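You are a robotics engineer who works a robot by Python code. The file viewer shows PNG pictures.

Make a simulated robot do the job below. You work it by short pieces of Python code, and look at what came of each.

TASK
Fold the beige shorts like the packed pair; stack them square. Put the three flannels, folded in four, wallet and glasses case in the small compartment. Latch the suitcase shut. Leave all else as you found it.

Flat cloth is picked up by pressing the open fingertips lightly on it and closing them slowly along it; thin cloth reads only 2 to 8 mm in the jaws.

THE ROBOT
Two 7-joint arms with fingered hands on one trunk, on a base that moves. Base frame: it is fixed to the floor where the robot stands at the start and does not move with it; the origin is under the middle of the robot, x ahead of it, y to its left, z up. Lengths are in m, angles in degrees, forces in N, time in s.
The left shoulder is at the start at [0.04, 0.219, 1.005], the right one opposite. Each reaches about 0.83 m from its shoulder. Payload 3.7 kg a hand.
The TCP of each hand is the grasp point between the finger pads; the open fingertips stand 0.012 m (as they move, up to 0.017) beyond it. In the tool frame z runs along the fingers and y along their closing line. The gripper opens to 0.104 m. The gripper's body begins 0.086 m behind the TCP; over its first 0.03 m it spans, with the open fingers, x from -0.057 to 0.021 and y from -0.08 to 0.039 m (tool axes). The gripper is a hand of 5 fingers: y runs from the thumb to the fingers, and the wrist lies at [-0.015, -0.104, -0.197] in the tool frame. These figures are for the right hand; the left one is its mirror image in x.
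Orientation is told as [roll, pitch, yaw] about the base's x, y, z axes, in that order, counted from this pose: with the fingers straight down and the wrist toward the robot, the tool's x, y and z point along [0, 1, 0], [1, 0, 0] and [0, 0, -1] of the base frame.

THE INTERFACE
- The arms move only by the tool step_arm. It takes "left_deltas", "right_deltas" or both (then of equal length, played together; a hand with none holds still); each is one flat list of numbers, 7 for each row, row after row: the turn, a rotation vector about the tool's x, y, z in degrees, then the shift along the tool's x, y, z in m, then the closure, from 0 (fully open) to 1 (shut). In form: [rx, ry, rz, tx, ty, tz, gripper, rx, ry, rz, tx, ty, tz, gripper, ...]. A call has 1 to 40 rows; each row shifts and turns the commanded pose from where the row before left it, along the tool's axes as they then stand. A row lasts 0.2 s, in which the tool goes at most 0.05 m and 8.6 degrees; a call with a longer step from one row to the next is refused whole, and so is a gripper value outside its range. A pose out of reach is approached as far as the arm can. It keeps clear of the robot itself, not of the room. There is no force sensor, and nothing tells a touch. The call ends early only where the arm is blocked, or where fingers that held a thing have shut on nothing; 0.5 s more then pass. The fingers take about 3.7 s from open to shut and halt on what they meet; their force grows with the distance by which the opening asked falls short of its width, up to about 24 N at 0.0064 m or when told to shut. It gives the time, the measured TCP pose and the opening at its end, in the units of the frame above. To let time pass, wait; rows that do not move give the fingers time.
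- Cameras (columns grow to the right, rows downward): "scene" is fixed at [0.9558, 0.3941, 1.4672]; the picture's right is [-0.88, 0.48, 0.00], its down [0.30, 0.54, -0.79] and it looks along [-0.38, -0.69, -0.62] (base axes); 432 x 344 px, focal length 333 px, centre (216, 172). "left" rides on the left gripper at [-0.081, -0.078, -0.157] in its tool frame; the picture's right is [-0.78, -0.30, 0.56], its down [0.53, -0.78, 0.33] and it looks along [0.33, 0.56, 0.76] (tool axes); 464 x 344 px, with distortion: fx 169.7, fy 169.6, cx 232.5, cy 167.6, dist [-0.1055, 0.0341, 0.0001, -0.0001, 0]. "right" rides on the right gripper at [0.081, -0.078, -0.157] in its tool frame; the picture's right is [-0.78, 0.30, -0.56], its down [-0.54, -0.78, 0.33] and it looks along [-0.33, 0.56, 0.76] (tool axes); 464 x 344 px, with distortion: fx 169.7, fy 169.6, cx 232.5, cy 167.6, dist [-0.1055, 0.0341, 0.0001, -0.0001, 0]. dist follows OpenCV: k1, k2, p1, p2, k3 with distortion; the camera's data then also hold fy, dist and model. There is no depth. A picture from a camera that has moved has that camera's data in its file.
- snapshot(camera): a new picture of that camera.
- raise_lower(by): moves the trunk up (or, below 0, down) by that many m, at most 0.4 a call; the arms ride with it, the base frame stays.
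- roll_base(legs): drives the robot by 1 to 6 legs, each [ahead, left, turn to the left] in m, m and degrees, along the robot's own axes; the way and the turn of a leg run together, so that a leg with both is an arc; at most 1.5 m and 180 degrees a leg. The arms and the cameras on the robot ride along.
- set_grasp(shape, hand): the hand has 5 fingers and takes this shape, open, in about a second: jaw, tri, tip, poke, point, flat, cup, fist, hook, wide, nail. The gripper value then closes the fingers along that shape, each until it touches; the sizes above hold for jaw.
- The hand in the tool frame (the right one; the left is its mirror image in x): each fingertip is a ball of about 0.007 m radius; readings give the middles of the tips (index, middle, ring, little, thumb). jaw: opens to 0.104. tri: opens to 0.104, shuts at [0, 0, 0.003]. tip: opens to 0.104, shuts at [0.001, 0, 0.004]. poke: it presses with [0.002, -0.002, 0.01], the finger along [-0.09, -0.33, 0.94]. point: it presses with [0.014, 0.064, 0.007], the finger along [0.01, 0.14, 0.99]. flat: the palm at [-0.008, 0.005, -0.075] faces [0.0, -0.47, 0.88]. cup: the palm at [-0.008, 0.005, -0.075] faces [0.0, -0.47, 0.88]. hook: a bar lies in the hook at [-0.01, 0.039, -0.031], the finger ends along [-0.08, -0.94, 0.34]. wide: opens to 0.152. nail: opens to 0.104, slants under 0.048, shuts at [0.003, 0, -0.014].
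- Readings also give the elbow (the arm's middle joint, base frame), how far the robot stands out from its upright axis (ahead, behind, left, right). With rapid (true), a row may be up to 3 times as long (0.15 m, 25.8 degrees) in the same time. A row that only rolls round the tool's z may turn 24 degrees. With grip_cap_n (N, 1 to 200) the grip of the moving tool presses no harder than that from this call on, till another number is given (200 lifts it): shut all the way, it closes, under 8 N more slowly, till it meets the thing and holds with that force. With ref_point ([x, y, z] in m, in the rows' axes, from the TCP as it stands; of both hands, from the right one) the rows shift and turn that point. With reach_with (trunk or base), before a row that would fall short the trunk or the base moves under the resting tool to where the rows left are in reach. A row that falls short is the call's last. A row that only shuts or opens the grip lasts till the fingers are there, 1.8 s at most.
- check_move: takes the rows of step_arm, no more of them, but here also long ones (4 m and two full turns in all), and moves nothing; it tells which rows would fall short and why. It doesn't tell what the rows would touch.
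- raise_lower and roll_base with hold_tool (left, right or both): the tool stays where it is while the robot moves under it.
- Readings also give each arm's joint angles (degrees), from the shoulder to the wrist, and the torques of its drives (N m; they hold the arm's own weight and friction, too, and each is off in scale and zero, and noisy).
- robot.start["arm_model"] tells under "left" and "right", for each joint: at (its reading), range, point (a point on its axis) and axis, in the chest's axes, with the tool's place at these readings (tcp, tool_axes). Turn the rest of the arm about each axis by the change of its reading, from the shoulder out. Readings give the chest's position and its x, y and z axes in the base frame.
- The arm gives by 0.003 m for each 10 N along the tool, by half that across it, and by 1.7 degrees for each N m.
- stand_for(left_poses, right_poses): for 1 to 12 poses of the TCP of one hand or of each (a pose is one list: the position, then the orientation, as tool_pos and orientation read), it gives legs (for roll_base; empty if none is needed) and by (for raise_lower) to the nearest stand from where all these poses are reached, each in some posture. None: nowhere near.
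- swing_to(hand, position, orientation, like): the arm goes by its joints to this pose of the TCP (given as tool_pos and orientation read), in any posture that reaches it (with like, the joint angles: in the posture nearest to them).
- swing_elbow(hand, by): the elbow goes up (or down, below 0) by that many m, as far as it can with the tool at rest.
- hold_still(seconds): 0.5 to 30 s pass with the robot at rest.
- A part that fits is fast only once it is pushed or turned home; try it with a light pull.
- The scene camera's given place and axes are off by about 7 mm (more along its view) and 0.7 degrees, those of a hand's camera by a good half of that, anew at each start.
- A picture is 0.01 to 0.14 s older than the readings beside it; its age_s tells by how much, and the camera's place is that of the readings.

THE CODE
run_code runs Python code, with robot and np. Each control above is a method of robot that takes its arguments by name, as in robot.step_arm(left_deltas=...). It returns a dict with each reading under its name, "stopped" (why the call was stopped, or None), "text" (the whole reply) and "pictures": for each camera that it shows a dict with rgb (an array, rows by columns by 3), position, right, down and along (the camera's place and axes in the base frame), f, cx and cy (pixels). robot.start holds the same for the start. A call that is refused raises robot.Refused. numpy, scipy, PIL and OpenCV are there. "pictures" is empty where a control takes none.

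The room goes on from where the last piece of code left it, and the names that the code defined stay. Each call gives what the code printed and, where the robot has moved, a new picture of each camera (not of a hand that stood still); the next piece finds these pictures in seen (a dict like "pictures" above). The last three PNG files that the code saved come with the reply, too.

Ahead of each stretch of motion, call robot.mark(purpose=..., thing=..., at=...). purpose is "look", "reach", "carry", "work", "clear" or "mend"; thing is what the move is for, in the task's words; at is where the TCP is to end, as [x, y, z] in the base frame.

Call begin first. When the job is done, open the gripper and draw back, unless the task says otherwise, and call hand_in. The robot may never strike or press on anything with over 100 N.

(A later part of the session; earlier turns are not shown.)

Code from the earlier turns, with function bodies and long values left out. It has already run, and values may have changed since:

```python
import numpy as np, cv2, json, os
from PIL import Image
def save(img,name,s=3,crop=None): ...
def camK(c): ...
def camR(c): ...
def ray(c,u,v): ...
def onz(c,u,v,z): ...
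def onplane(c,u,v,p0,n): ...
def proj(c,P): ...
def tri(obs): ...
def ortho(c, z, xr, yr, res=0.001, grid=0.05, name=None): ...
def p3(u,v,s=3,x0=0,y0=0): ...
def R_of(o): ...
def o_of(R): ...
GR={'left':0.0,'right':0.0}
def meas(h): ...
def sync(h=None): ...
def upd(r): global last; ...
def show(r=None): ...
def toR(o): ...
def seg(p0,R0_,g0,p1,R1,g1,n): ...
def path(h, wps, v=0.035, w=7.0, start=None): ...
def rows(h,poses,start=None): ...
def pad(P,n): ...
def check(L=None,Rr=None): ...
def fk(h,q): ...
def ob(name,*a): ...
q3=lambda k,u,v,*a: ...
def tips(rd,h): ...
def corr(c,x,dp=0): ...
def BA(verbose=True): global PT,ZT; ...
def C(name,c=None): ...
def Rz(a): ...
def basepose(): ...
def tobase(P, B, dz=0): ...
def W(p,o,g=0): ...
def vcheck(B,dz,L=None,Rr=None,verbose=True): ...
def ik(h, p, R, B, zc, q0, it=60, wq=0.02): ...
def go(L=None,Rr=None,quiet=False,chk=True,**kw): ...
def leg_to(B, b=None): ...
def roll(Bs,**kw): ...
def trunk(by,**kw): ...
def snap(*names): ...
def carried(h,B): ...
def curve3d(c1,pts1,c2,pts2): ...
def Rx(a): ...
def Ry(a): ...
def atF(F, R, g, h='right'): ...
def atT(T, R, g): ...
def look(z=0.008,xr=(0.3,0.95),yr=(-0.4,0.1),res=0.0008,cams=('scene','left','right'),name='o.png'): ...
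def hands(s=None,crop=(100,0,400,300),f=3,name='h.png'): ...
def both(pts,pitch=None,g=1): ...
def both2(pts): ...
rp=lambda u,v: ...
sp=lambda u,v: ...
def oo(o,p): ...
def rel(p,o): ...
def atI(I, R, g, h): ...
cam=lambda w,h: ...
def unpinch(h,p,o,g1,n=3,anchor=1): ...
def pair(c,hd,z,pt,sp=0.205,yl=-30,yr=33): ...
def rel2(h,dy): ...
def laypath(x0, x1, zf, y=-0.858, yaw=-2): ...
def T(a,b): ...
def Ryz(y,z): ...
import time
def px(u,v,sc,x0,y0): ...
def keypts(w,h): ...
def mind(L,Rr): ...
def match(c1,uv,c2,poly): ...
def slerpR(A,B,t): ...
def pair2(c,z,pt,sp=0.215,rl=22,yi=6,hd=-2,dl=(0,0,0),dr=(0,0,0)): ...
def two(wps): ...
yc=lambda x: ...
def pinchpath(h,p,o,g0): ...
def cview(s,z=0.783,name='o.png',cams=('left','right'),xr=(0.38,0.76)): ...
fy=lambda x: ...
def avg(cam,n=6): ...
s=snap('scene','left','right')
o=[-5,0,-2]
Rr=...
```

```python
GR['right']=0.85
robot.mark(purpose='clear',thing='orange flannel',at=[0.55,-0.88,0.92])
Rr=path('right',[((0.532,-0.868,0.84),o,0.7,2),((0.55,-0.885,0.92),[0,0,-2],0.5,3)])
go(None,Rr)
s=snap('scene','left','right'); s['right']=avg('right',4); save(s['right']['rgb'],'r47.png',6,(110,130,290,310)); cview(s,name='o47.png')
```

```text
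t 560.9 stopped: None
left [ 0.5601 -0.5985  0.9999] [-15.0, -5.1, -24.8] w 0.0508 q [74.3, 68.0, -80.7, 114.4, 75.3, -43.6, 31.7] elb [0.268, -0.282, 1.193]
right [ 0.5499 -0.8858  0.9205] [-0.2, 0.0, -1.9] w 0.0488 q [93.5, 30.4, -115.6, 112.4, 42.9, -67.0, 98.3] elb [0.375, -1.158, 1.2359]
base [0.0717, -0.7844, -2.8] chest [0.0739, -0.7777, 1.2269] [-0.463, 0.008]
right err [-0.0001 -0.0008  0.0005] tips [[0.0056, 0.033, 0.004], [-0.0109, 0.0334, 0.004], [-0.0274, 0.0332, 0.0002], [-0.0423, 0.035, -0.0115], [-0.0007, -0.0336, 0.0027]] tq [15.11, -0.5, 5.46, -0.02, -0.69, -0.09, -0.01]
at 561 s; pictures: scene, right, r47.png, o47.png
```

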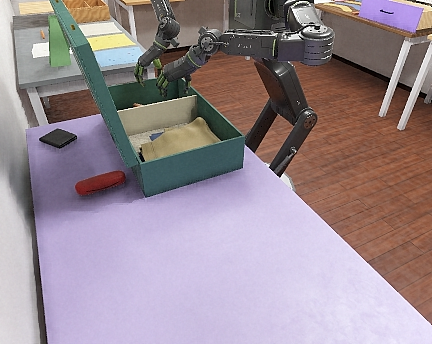

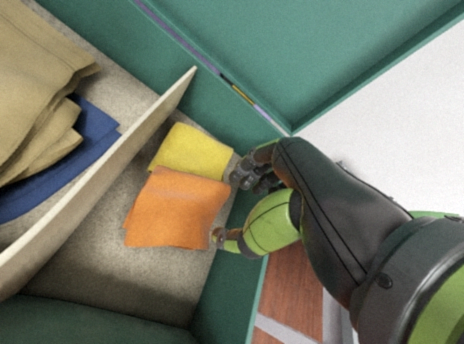

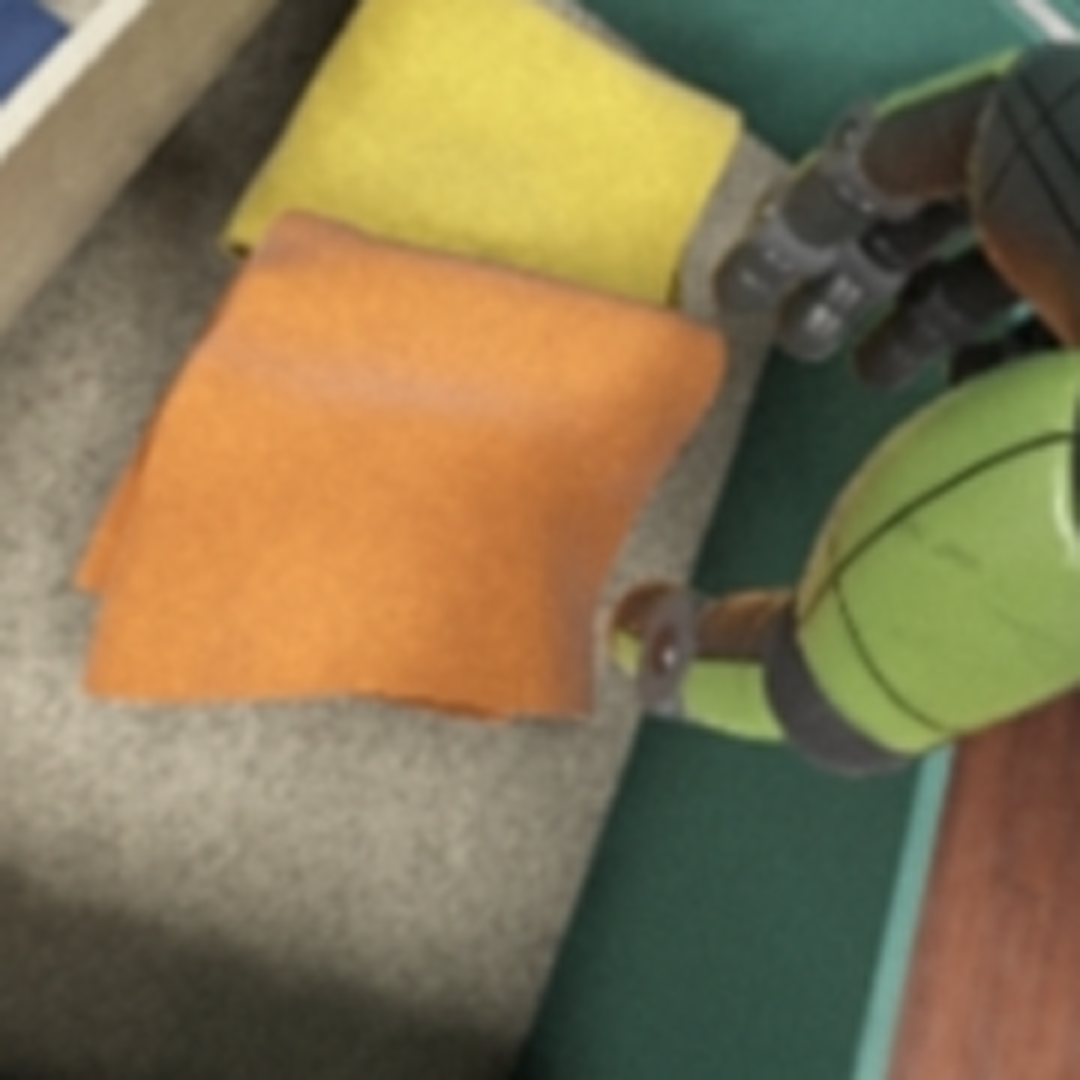

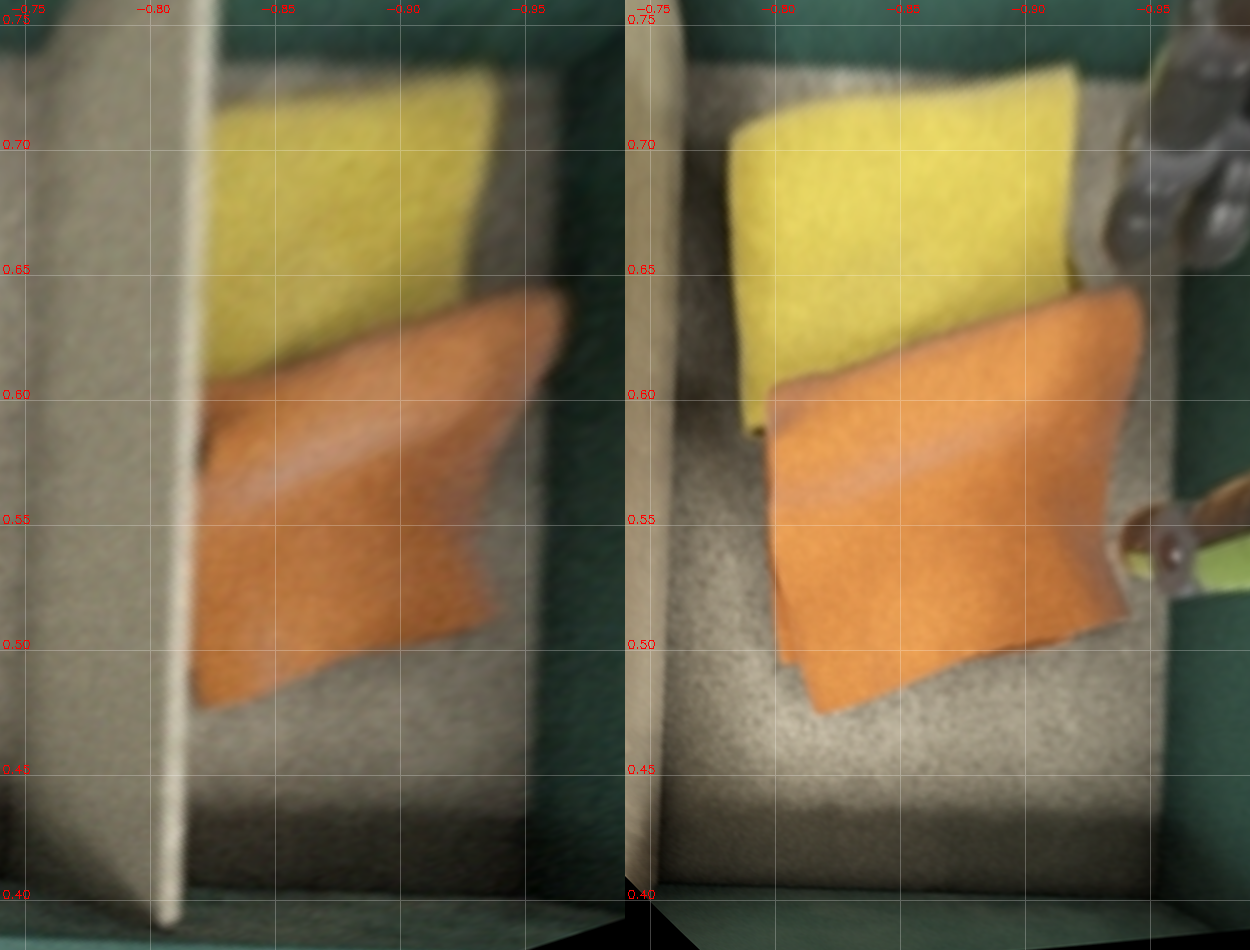

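```python
sl=avg('left',4); sr=avg('right',3); ss=avg('scene',3)
Image.fromarray(np.hstack([ortho(C('left',sl),0.80,(0.38,0.78),(-0.78,-0.36),0.0006),ortho(C('right',sr),0.79,(0.38,0.78),(-0.78,-0.36),0.0006)])).save('o48.png')
save(sl['rgb'],'l48.png',4,(140,100,420,344)); save(ss['rgb'],'s48.png',8,(120,90,250,180))
```

```text
at 561 s; pictures: o48.png, l48.png, s48.png
```

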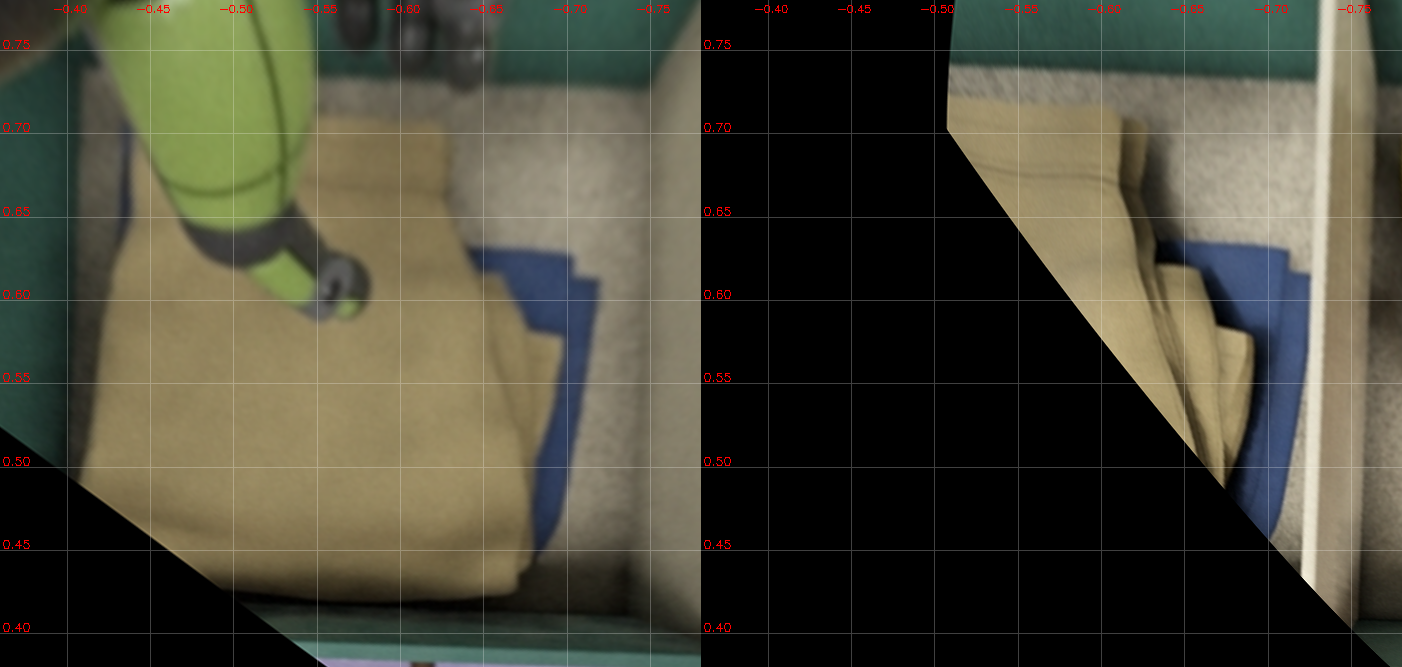

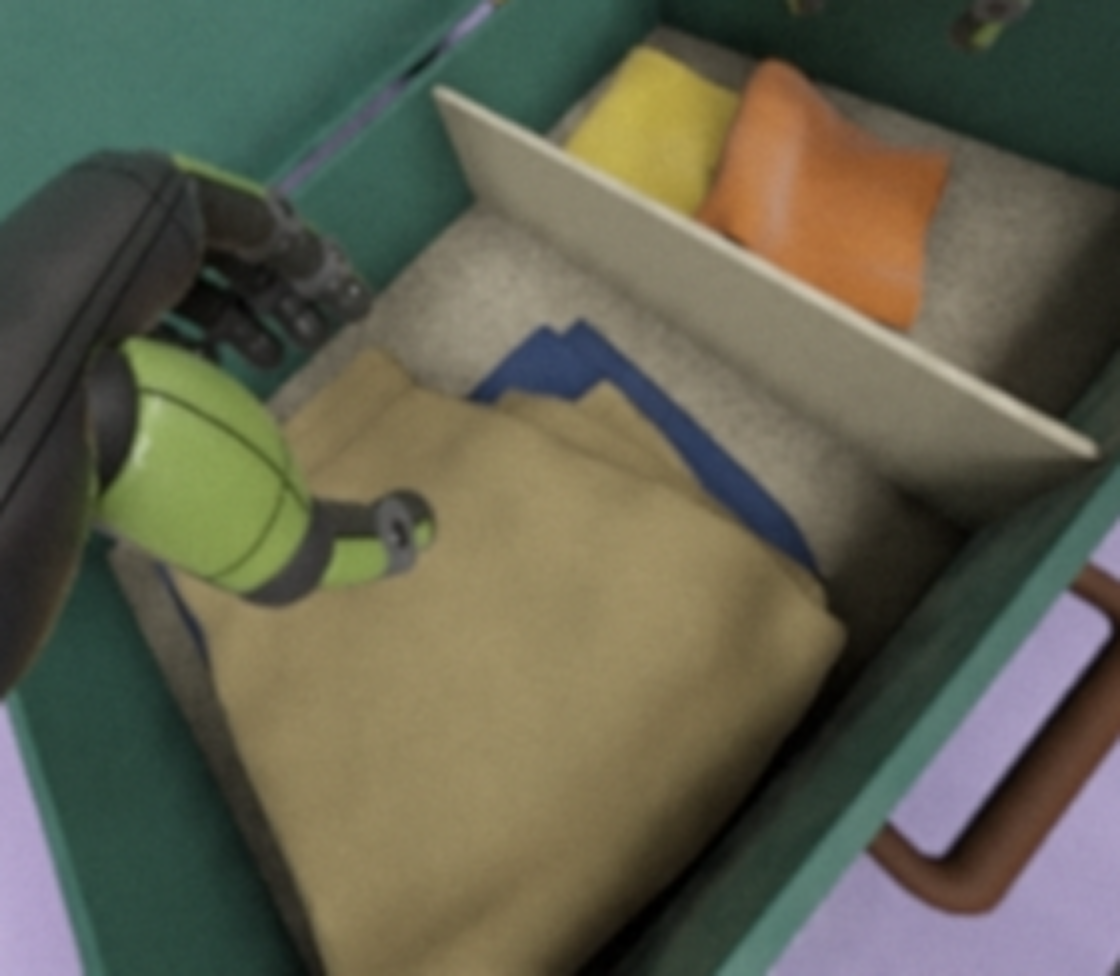

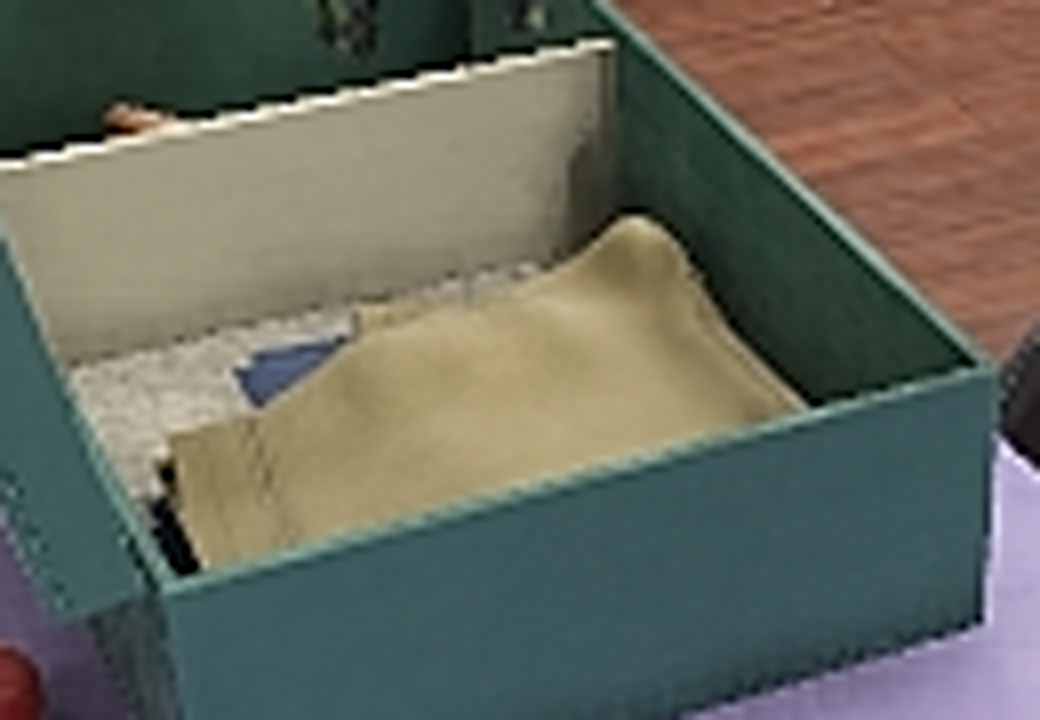

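```python
robot.mark(purpose='reach',thing='white flannel',at=[0.62,0.60,0.96])
L=path('left',[((0.53,-0.56,0.99),[-8,-6,-18],0.5,3)])
Rr=path('right',[((0.53,-0.91,0.99),[8,-6,14],0.5,3)])
go(L,Rr,quiet=True)
r=roll([0.15,0.44,-2])
s=snap('scene'); s['left']=avg('left',4); s['right']=avg('right',4)
hands(s,crop=(0,0,464,344),f=2,name='h49.png')
Image.fromarray(np.hstack([ortho(C(k,s[k]),0.778,(0.52,0.84),(0.44,0.76),0.0004) for k in ('left','right')])).save('o49.png')
```

```text
t 569.4 stopped: None
left [0.5909 0.6662 0.9904] [-8.1, -6.0, -16.6] w 0.0508 q [71.7, 76.1, -81.0, 125.4, 58.1, -46.7, 46.3] elb [0.2811, 0.953, 1.2001]
right [0.6011 0.3154 0.9905] [8.1, -5.9, 15.7] w 0.0488 q [102.0, 49.4, -115.7, 124.1, 44.2, -47.9, 81.7] elb [0.387, -0.0199, 1.2639]
base [0.1377, 0.4308, -1.1] chest [0.1415, 0.4356, 1.2262] [-0.464, 0.008]
at 569 s; pictures: scene, right, left, h49.png, o49.png
```

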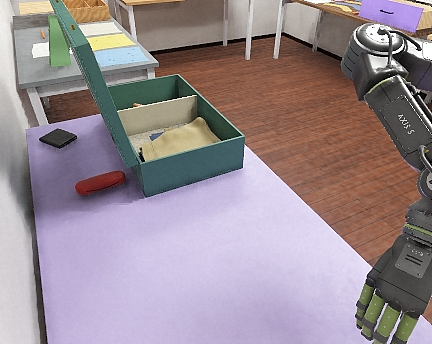

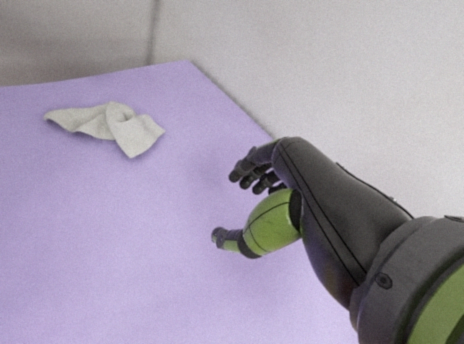

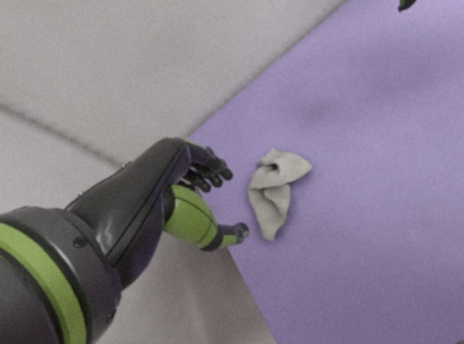

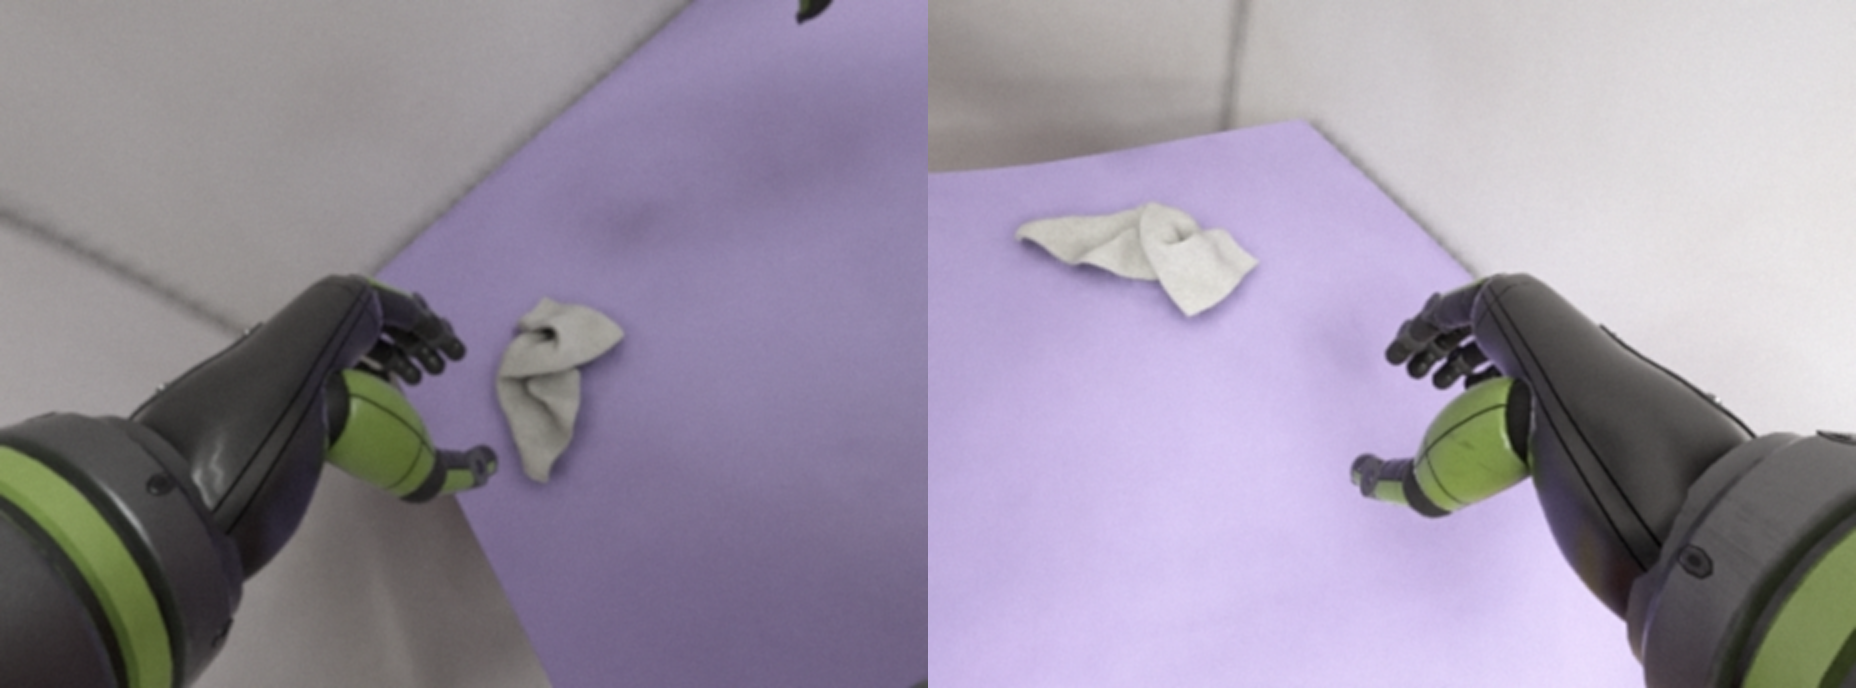

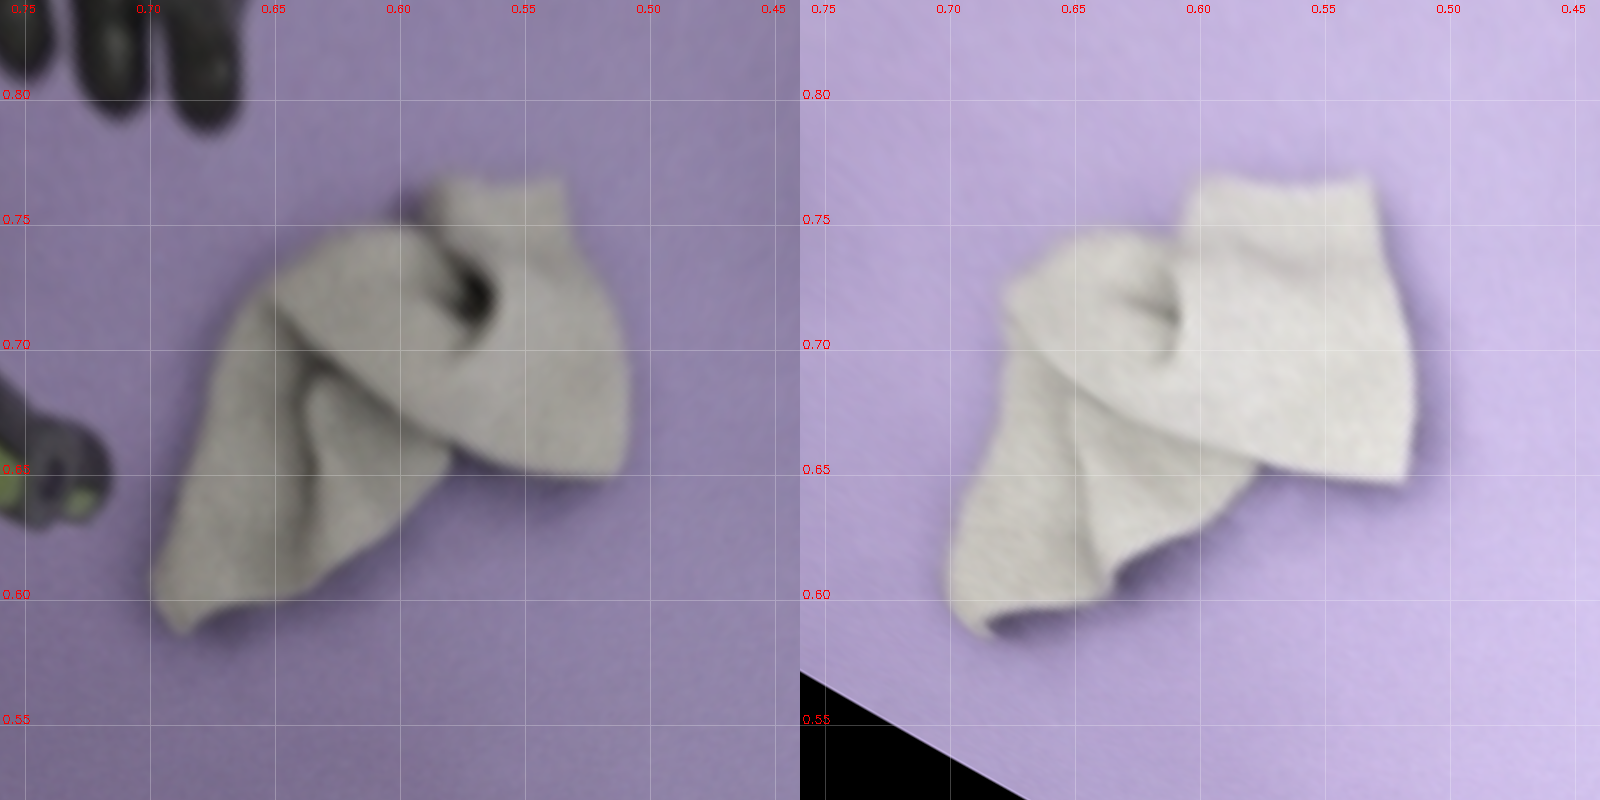

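```python
save(s['right']['rgb'],'r50.png',9,(30,85,180,175)); save(s['left']['rgb'],'l50.png',9,(235,135,325,255))
cl,cr=C('left',s['left']),C('right',s['right'])
print(tri([(cl,591/2,305/2),(cr,(1258-928)/2,262/2)]),tri([(cl,624/2,333/2),(cr,(1190-928)/2,317/2)]),tri([(cl,545/2,483/2),(cr,(1016-928)/2,238/2)]),tri([(cl,545/2,298/2),(cr,(1222-928)/2,229/2)]))
```

```text
(array([0.7159, 0.5115, 0.8087]), [0.0234, 0.0234]) (array([0.6472, 0.5139, 0.7824]), [0.0008, 0.0008]) (array([0.5867, 0.6901, 0.7738]), [0.0001, 0.0001]) (array([0.7184, 0.5538, 0.8417]), [0.0021, 0.0021])
at 569 s; pictures: r50.png, l50.png
```

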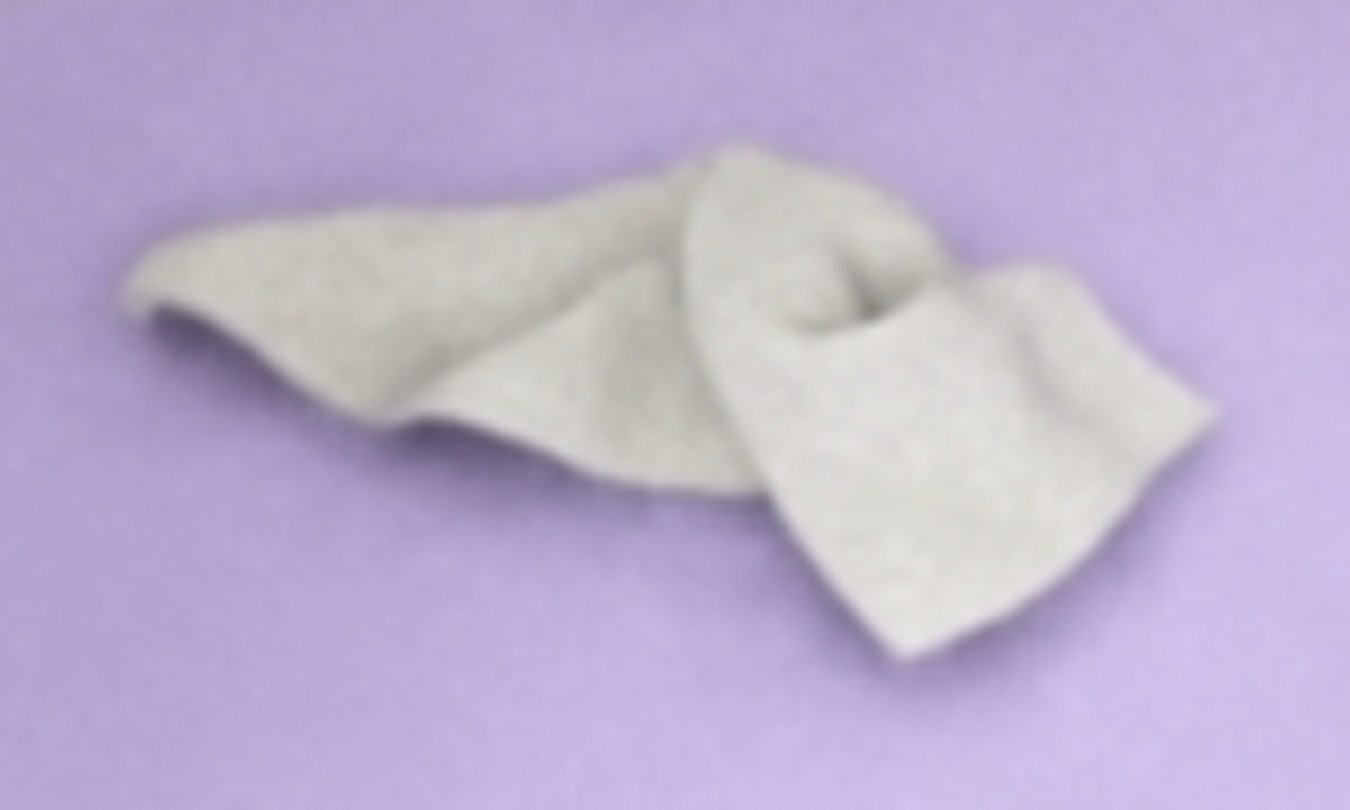

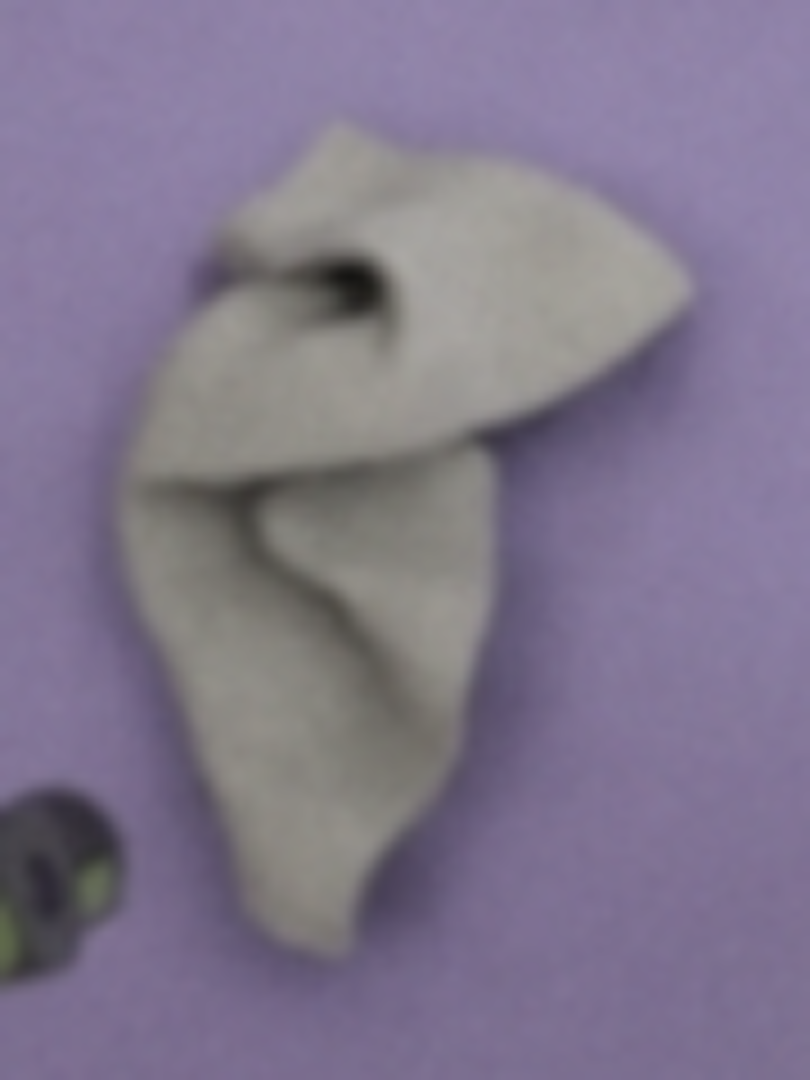

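```python
p=(0.629,0.663,0.776); o=[0,-1,-18]
L=path('left',[((0.62,0.664,0.87),[0,-2,-18],0.5,4),((p[0],p[1],0.80),o,0.5,2),(p,o,0.5,2),(p,o,0.5,1),(p,o,0.7,1),(p,o,0.88,1),(p,o,1.0,1),(p,o,1.0,1),((0.63,0.66,0.82),o,1,2),((0.65,0.63,0.95),[0,-5,-15],1,4),((0.66,0.56,1.10),[0,-18,-10],1,5),((0.65,0.50,1.21),[0,-28,-5],1,4)])
Rr=path('right',[(None,None,0.5,16),((0.58,0.27,1.03),[40,-6,0],0.5,10)])
robot.mark(purpose='reach',thing='white flannel',at=list(p))
go(L[:12],None,quiet=True,grip_cap_n=14)
robot.mark(purpose='mend',thing='white flannel',at=[0.65,0.50,1.21])
go(L[12:],Rr[11:])
time.sleep(2)
s=snap('scene','left','right'); hands(s,crop=(0,0,464,344),f=2,name='h51.png')
```

```text
t 577.5 stopped: None
left [0.6498 0.4989 1.2093] [0.3, -28.0, -5.1] w 0.0073 q [94.8, 34.9, -71.7, 123.4, 40.0, -94.1, 74.9] elb [0.4562, 0.8118, 1.254]
right [0.5794 0.27   1.0295] [39.9, -5.8, 0.0] w 0.0488 q [95.7, 73.5, -110.4, 128.4, 48.0, -25.5, 90.2] elb [0.2769, -0.0872, 1.2291]
base [0.1377, 0.4305, -1.1] chest [0.1416, 0.4325, 1.2241] [-0.464, 0.008]
left err [-0.0002 -0.0011 -0.0007] tips [[-0.0074, 0.0098, 0.0041], [0.0111, 0.0095, 0.0027], [0.0273, 0.005, 0.0013], [0.043, 0.0076, -0.0118], [-0.0011, -0.0041, 0.0006]] tq [13.11, 0.33, 5.72, -0.95, -1.26, 0.49, 0.07]
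right err [-0.0006  0.     -0.0005] tips [[0.0056, 0.033, 0.004], [-0.0109, 0.0334, 0.004], [-0.0274, 0.0332, 0.0002], [-0.0423, 0.035, -0.0115], [-0.0007, -0.0336, 0.0027]] tq [8.95, -1.5, 5.81, 0.97, -0.42, 0.74, 0.01]
at 580 s; pictures: scene, right, left, h51.png
```

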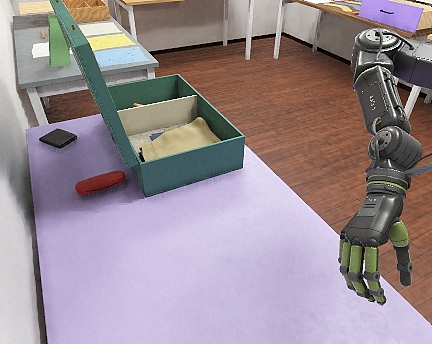

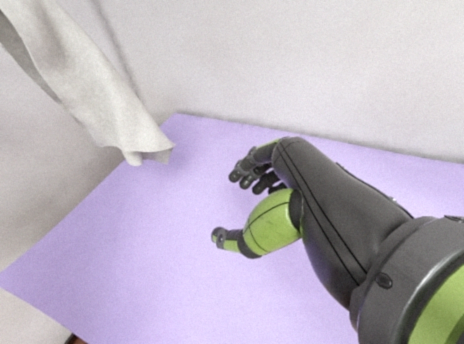

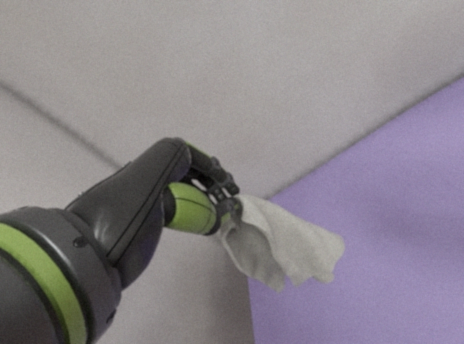

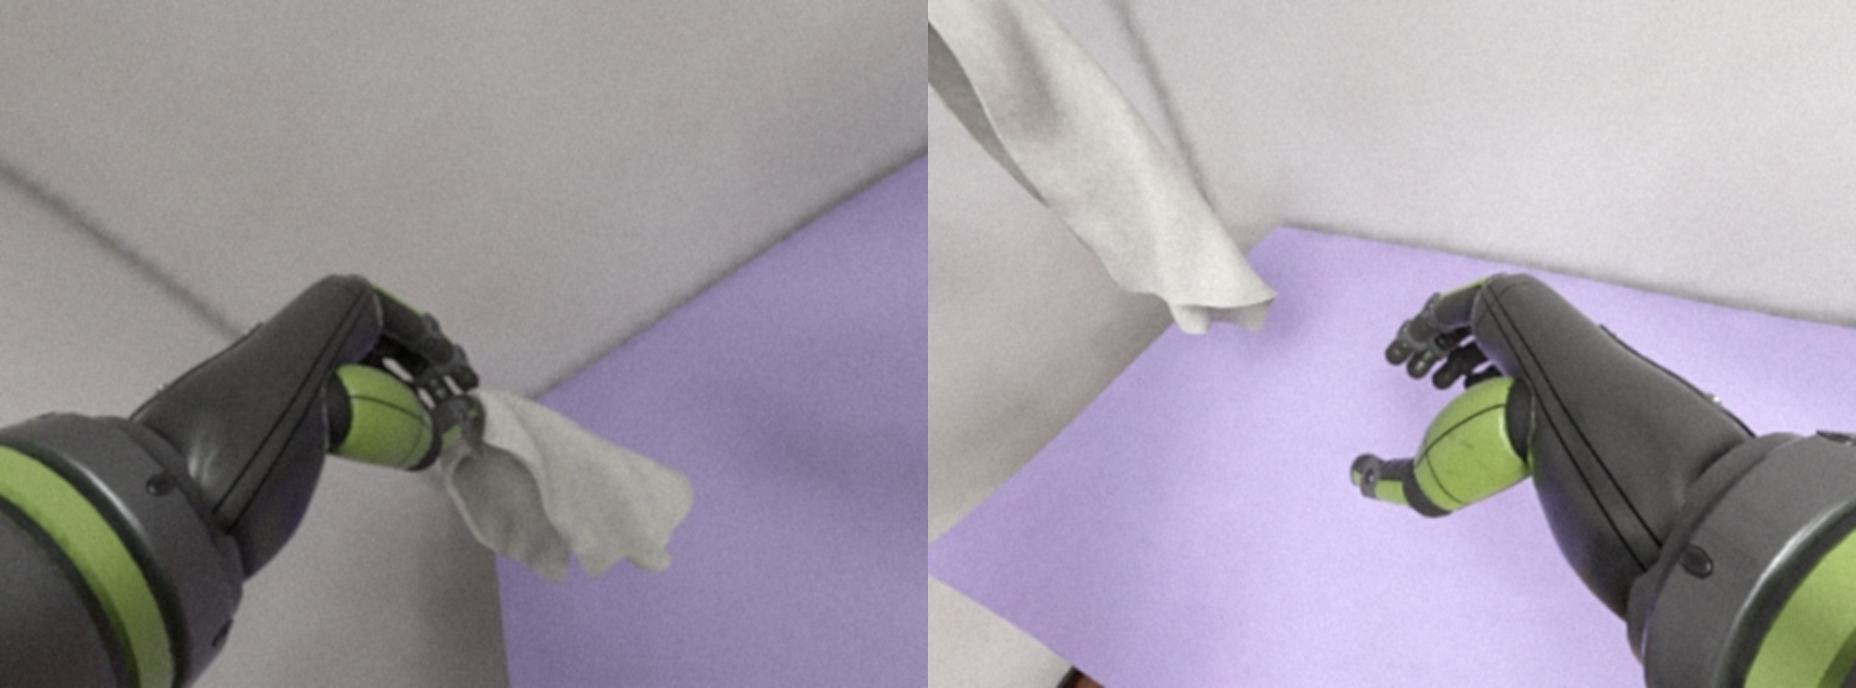

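```python
robot.mark(purpose='mend',thing='white flannel',at=[0.64,0.23,1.21])
r=roll([0.135,0.16,-2])
time.sleep(2)
s=snap('scene','left','right'); save(s['scene']['rgb'],'s52.png',5,(250,140,432,344)); save(s['left']['rgb'],'l52.png',7,(200,170,360,310)); save(s['right']['rgb'],'r52.png',5,(0,0,200,200))
```

```text
t 583.1 stopped: None
left [0.648  0.2186 1.2099] [0.3, -28.0, -5.9] w 0.0073 q [94.9, 34.9, -71.6, 123.3, 40.1, -94.1, 74.9] elb [0.4591, 0.5349, 1.2541]
right [ 0.5747 -0.0093  1.0296] [40.3, -6.0, -0.9] w 0.0488 q [95.4, 73.6, -110.3, 128.4, 47.6, -25.1, 90.5] elb [0.2662, -0.362, 1.2278]
base [0.1386, 0.1601, -2.0] chest [0.1387, 0.1589, 1.2243] [-0.462, 0.01]
at 586 s; pictures: scene, right, left, s52.png, l52.png, r52.png
```

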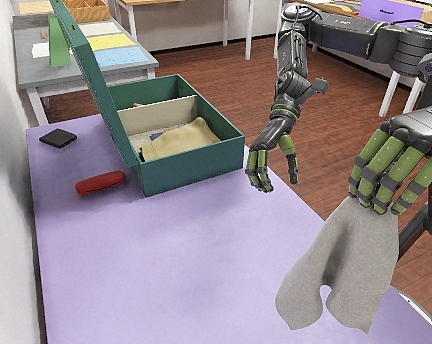

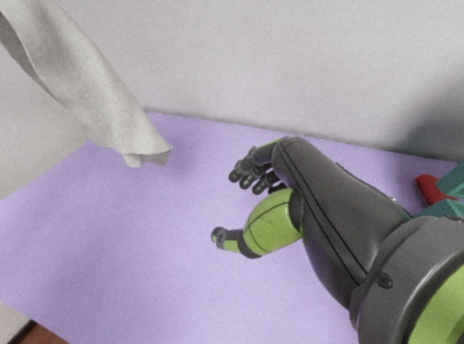

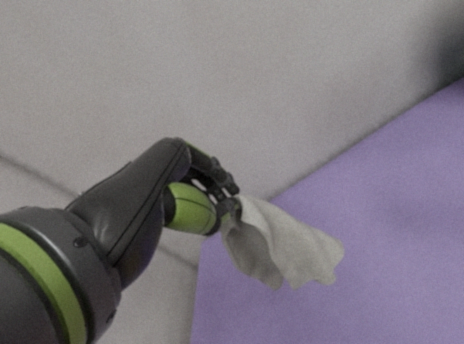

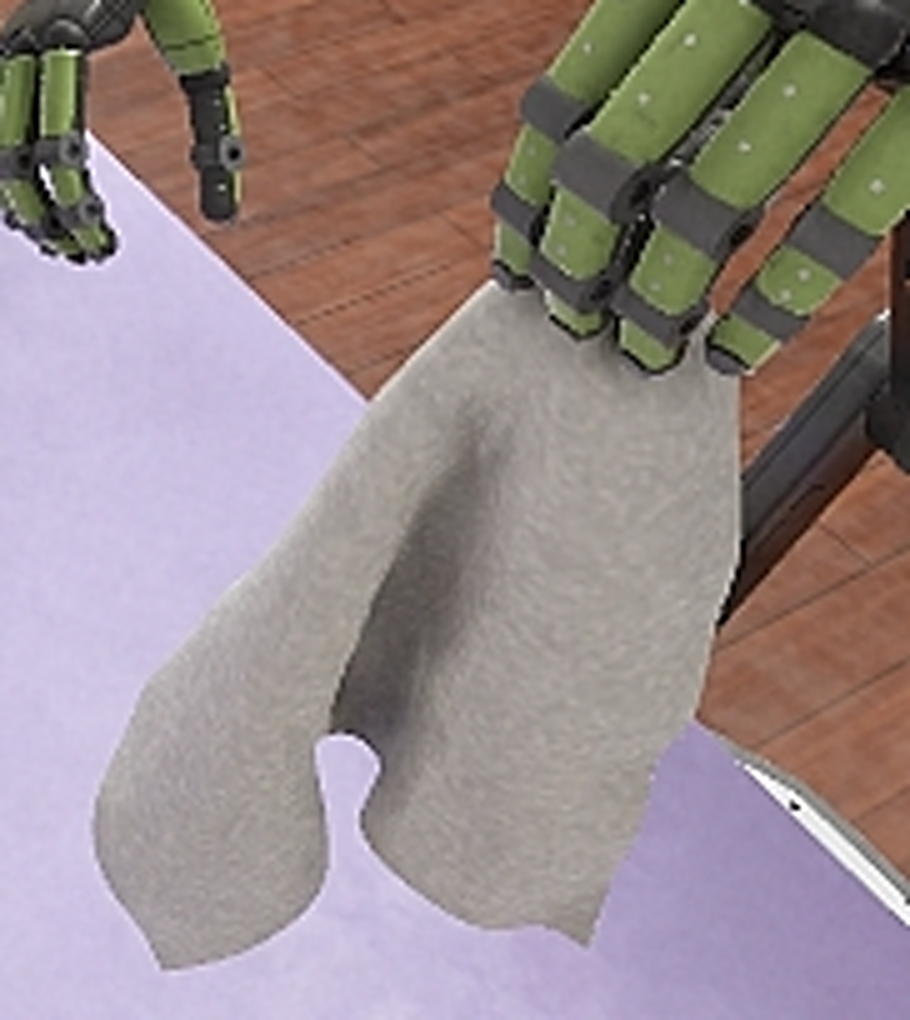

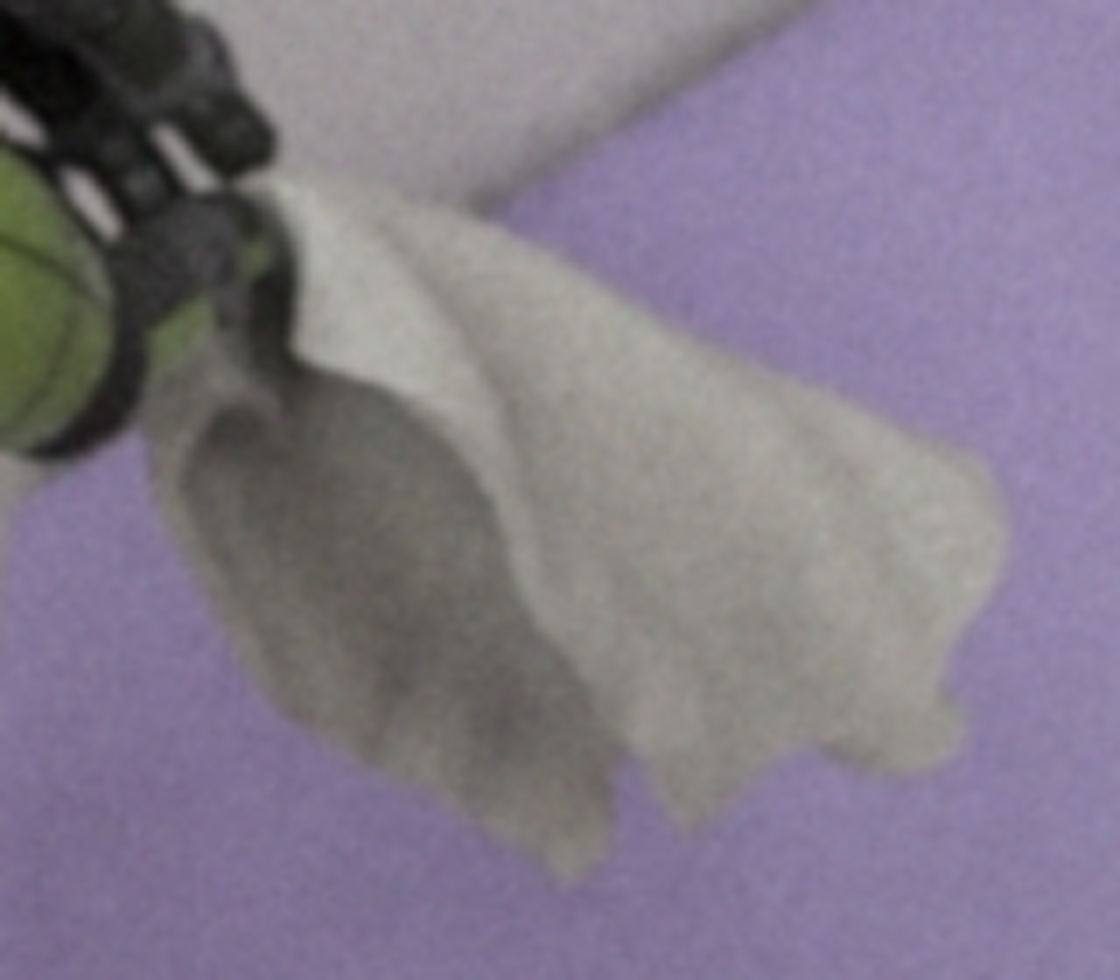

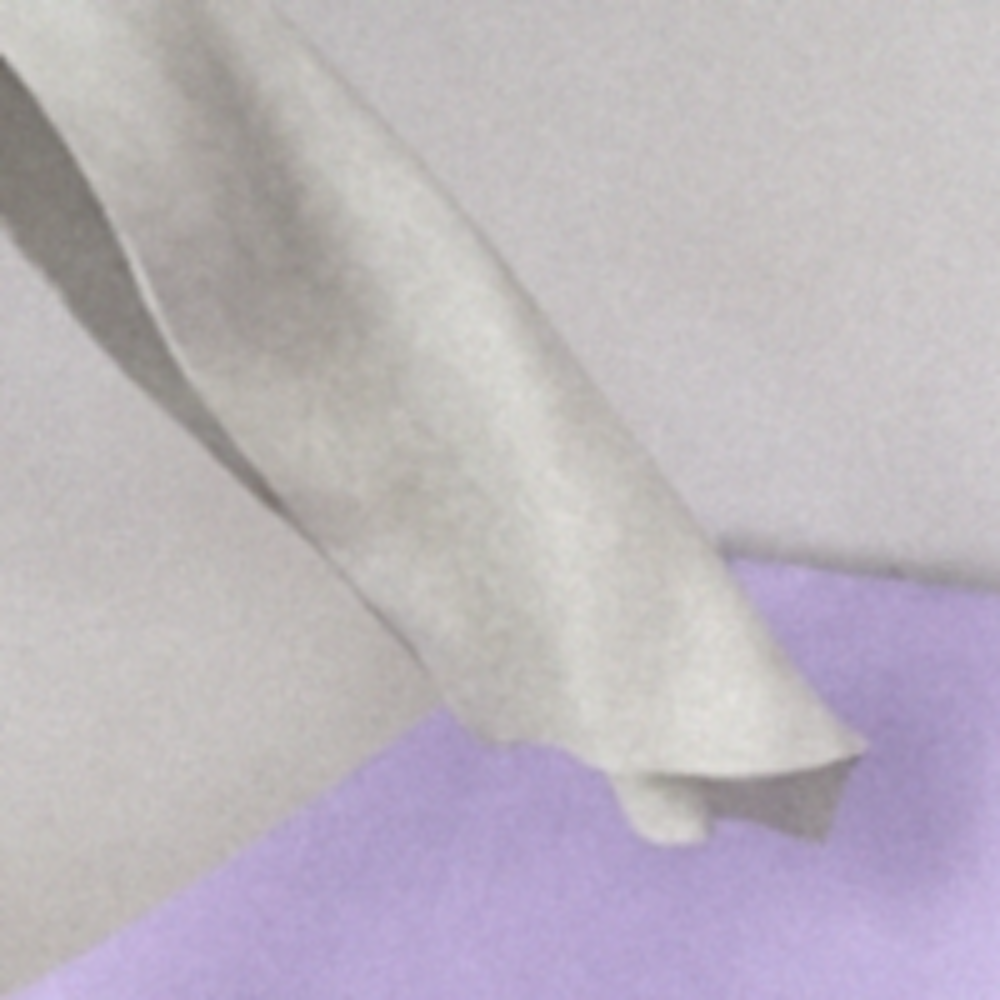

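```python
cl,cr,cs=C('left',s['left']),C('right',s['right']),C('scene',s['scene'])
P0=meas('left')[0]
for nm,obs in dict(E=[(cl,*px(695,832,7,200,170)),(cr,*px(495,745,5,0,0))],C2=[(cl,*px(570,882,7,200,170)),(cs,*px(590,945,5,250,140))],D=[(cr,*px(825,840,5,0,0)),(cs,*px(163,968,5,250,140))]).items():
    X,e=tri(obs); print(nm,X,e,np.linalg.norm(X-P0))
edge=[px(u,v,5,0,0) for u,v in [(0,55),(80,180),(140,280),(190,380),(280,510),(410,650),(495,745)]]
for uv in [(480,490),(535,620),(625,745)]: print(match(cl,px(*uv,7,200,170),cr,edge))
low=[px(u,v,5,0,0) for u,v in [(495,745),(550,742),(610,775),(720,778),(865,748)]]
for uv in [(760,775),(810,745),(940,680),(1005,540)]: print(match(cl,px(*uv,7,200,170),cr,low))
```

```text
E [0.6143 0.2432 1.0222] [0.0007, 0.0007] 0.19226087456756683
C2 [0.6305 0.2877 0.9896] [0.0016, 0.0016] 0.2315163594681383
D [0.7012 0.2057 0.8971] [0.007, 0.007] 0.3176114646250745
(array([0.6069, 0.2076, 1.1693]), 0.0)
(array([0.6013, 0.2157, 1.1438]), 0.0001)
(array([0.601 , 0.2247, 1.0986]), 0.0001)
(array([0.6198, 0.2248, 1.0219]), 0.0001)
(array([0.631 , 0.2171, 0.9981]), 0.0)
(array([0.6264, 0.1824, 1.0094]), 0.0)
(array([0.6503, 0.1538, 1.0005]), 0.0)
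at 586 s; pictures: none, as the robot has not moved
```

```python
RRc=R_of([76,-8,-50])
Cp=np.array([0.68,0.235,1.245])+Rz(78)@(np.array([0.6305,0.2877,0.9896])-P0)
pre=Cp-0.075*RRc[:,2]+np.array([0,0,0.008])
L=path('left',[((0.68,0.235,1.245),[0,-28,72],1,12)])
Rr=path('right',[(pre,RRc,0.5,12)])
print(Cp,mind(L,Rr))
robot.mark(purpose='mend',thing='white flannel',at=list(pre))
go(L,Rr,grip_cap_n=10)
time.sleep(2.8)
s=snap('scene','left','right'); hands(s,crop=(0,0,464,344),f=2,name='h53.png'); save(s['scene']['rgb'],'s53.png',5,(250,140,432,344))
```

```text
[0.6088 0.2322 1.0247] [(0.214, 0.29), (0.2, 0.282), (0.194, 0.273), (0.196, 0.266), (0.206, 0.259), (0.21, 0.253), (0.212, 0.248), (0.223, 0.244), (0.242, 0.241), (0.254, 0.239), (0.254, 0.238), (0.256, 0.238)]
t 589.2 stopped: None
left [0.68   0.2358 1.2451] [-0.1, -27.8, 72.1] w 0.0046 q [130.4, -11.5, -128.8, 61.1, 93.6, -115.2, 117.9] elb [0.423, 0.2919, 1.4141]
right [0.5521 0.1888 1.0505] [75.7, -8.1, -50.0] w 0.0488 q [40.2, 15.6, -85.8, 128.0, -42.9, -100.8, 146.5] elb [0.3679, -0.1321, 0.9881]
base [0.1386, 0.1601, -2.0] chest [0.139, 0.1607, 1.2238] [-0.462, 0.01]
left err [0.     0.0008 0.0001] tips [[-0.0073, 0.0073, 0.0026], [0.011, 0.0097, 0.0051], [0.0276, 0.004, 0.0007], [0.0429, 0.0056, -0.0118], [0.0018, -0.0042, 0.001]] tq [14.98, 4.68, 1.41, -3.99, -1.06, -0.47, 0.12]
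right err [ 0.0007  0.0014 -0.0002] tips [[0.0056, 0.033, 0.004], [-0.0109, 0.0334, 0.004], [-0.0274, 0.0332, 0.0002], [-0.0423, 0.035, -0.0115], [-0.0007, -0.0336, 0.0027]] tq [10.15, -1.66, 3.21, 4.52, -1.05, 0.52, -0.03]
at 592 s; pictures: scene, right, left, h53.png, s53.png
```

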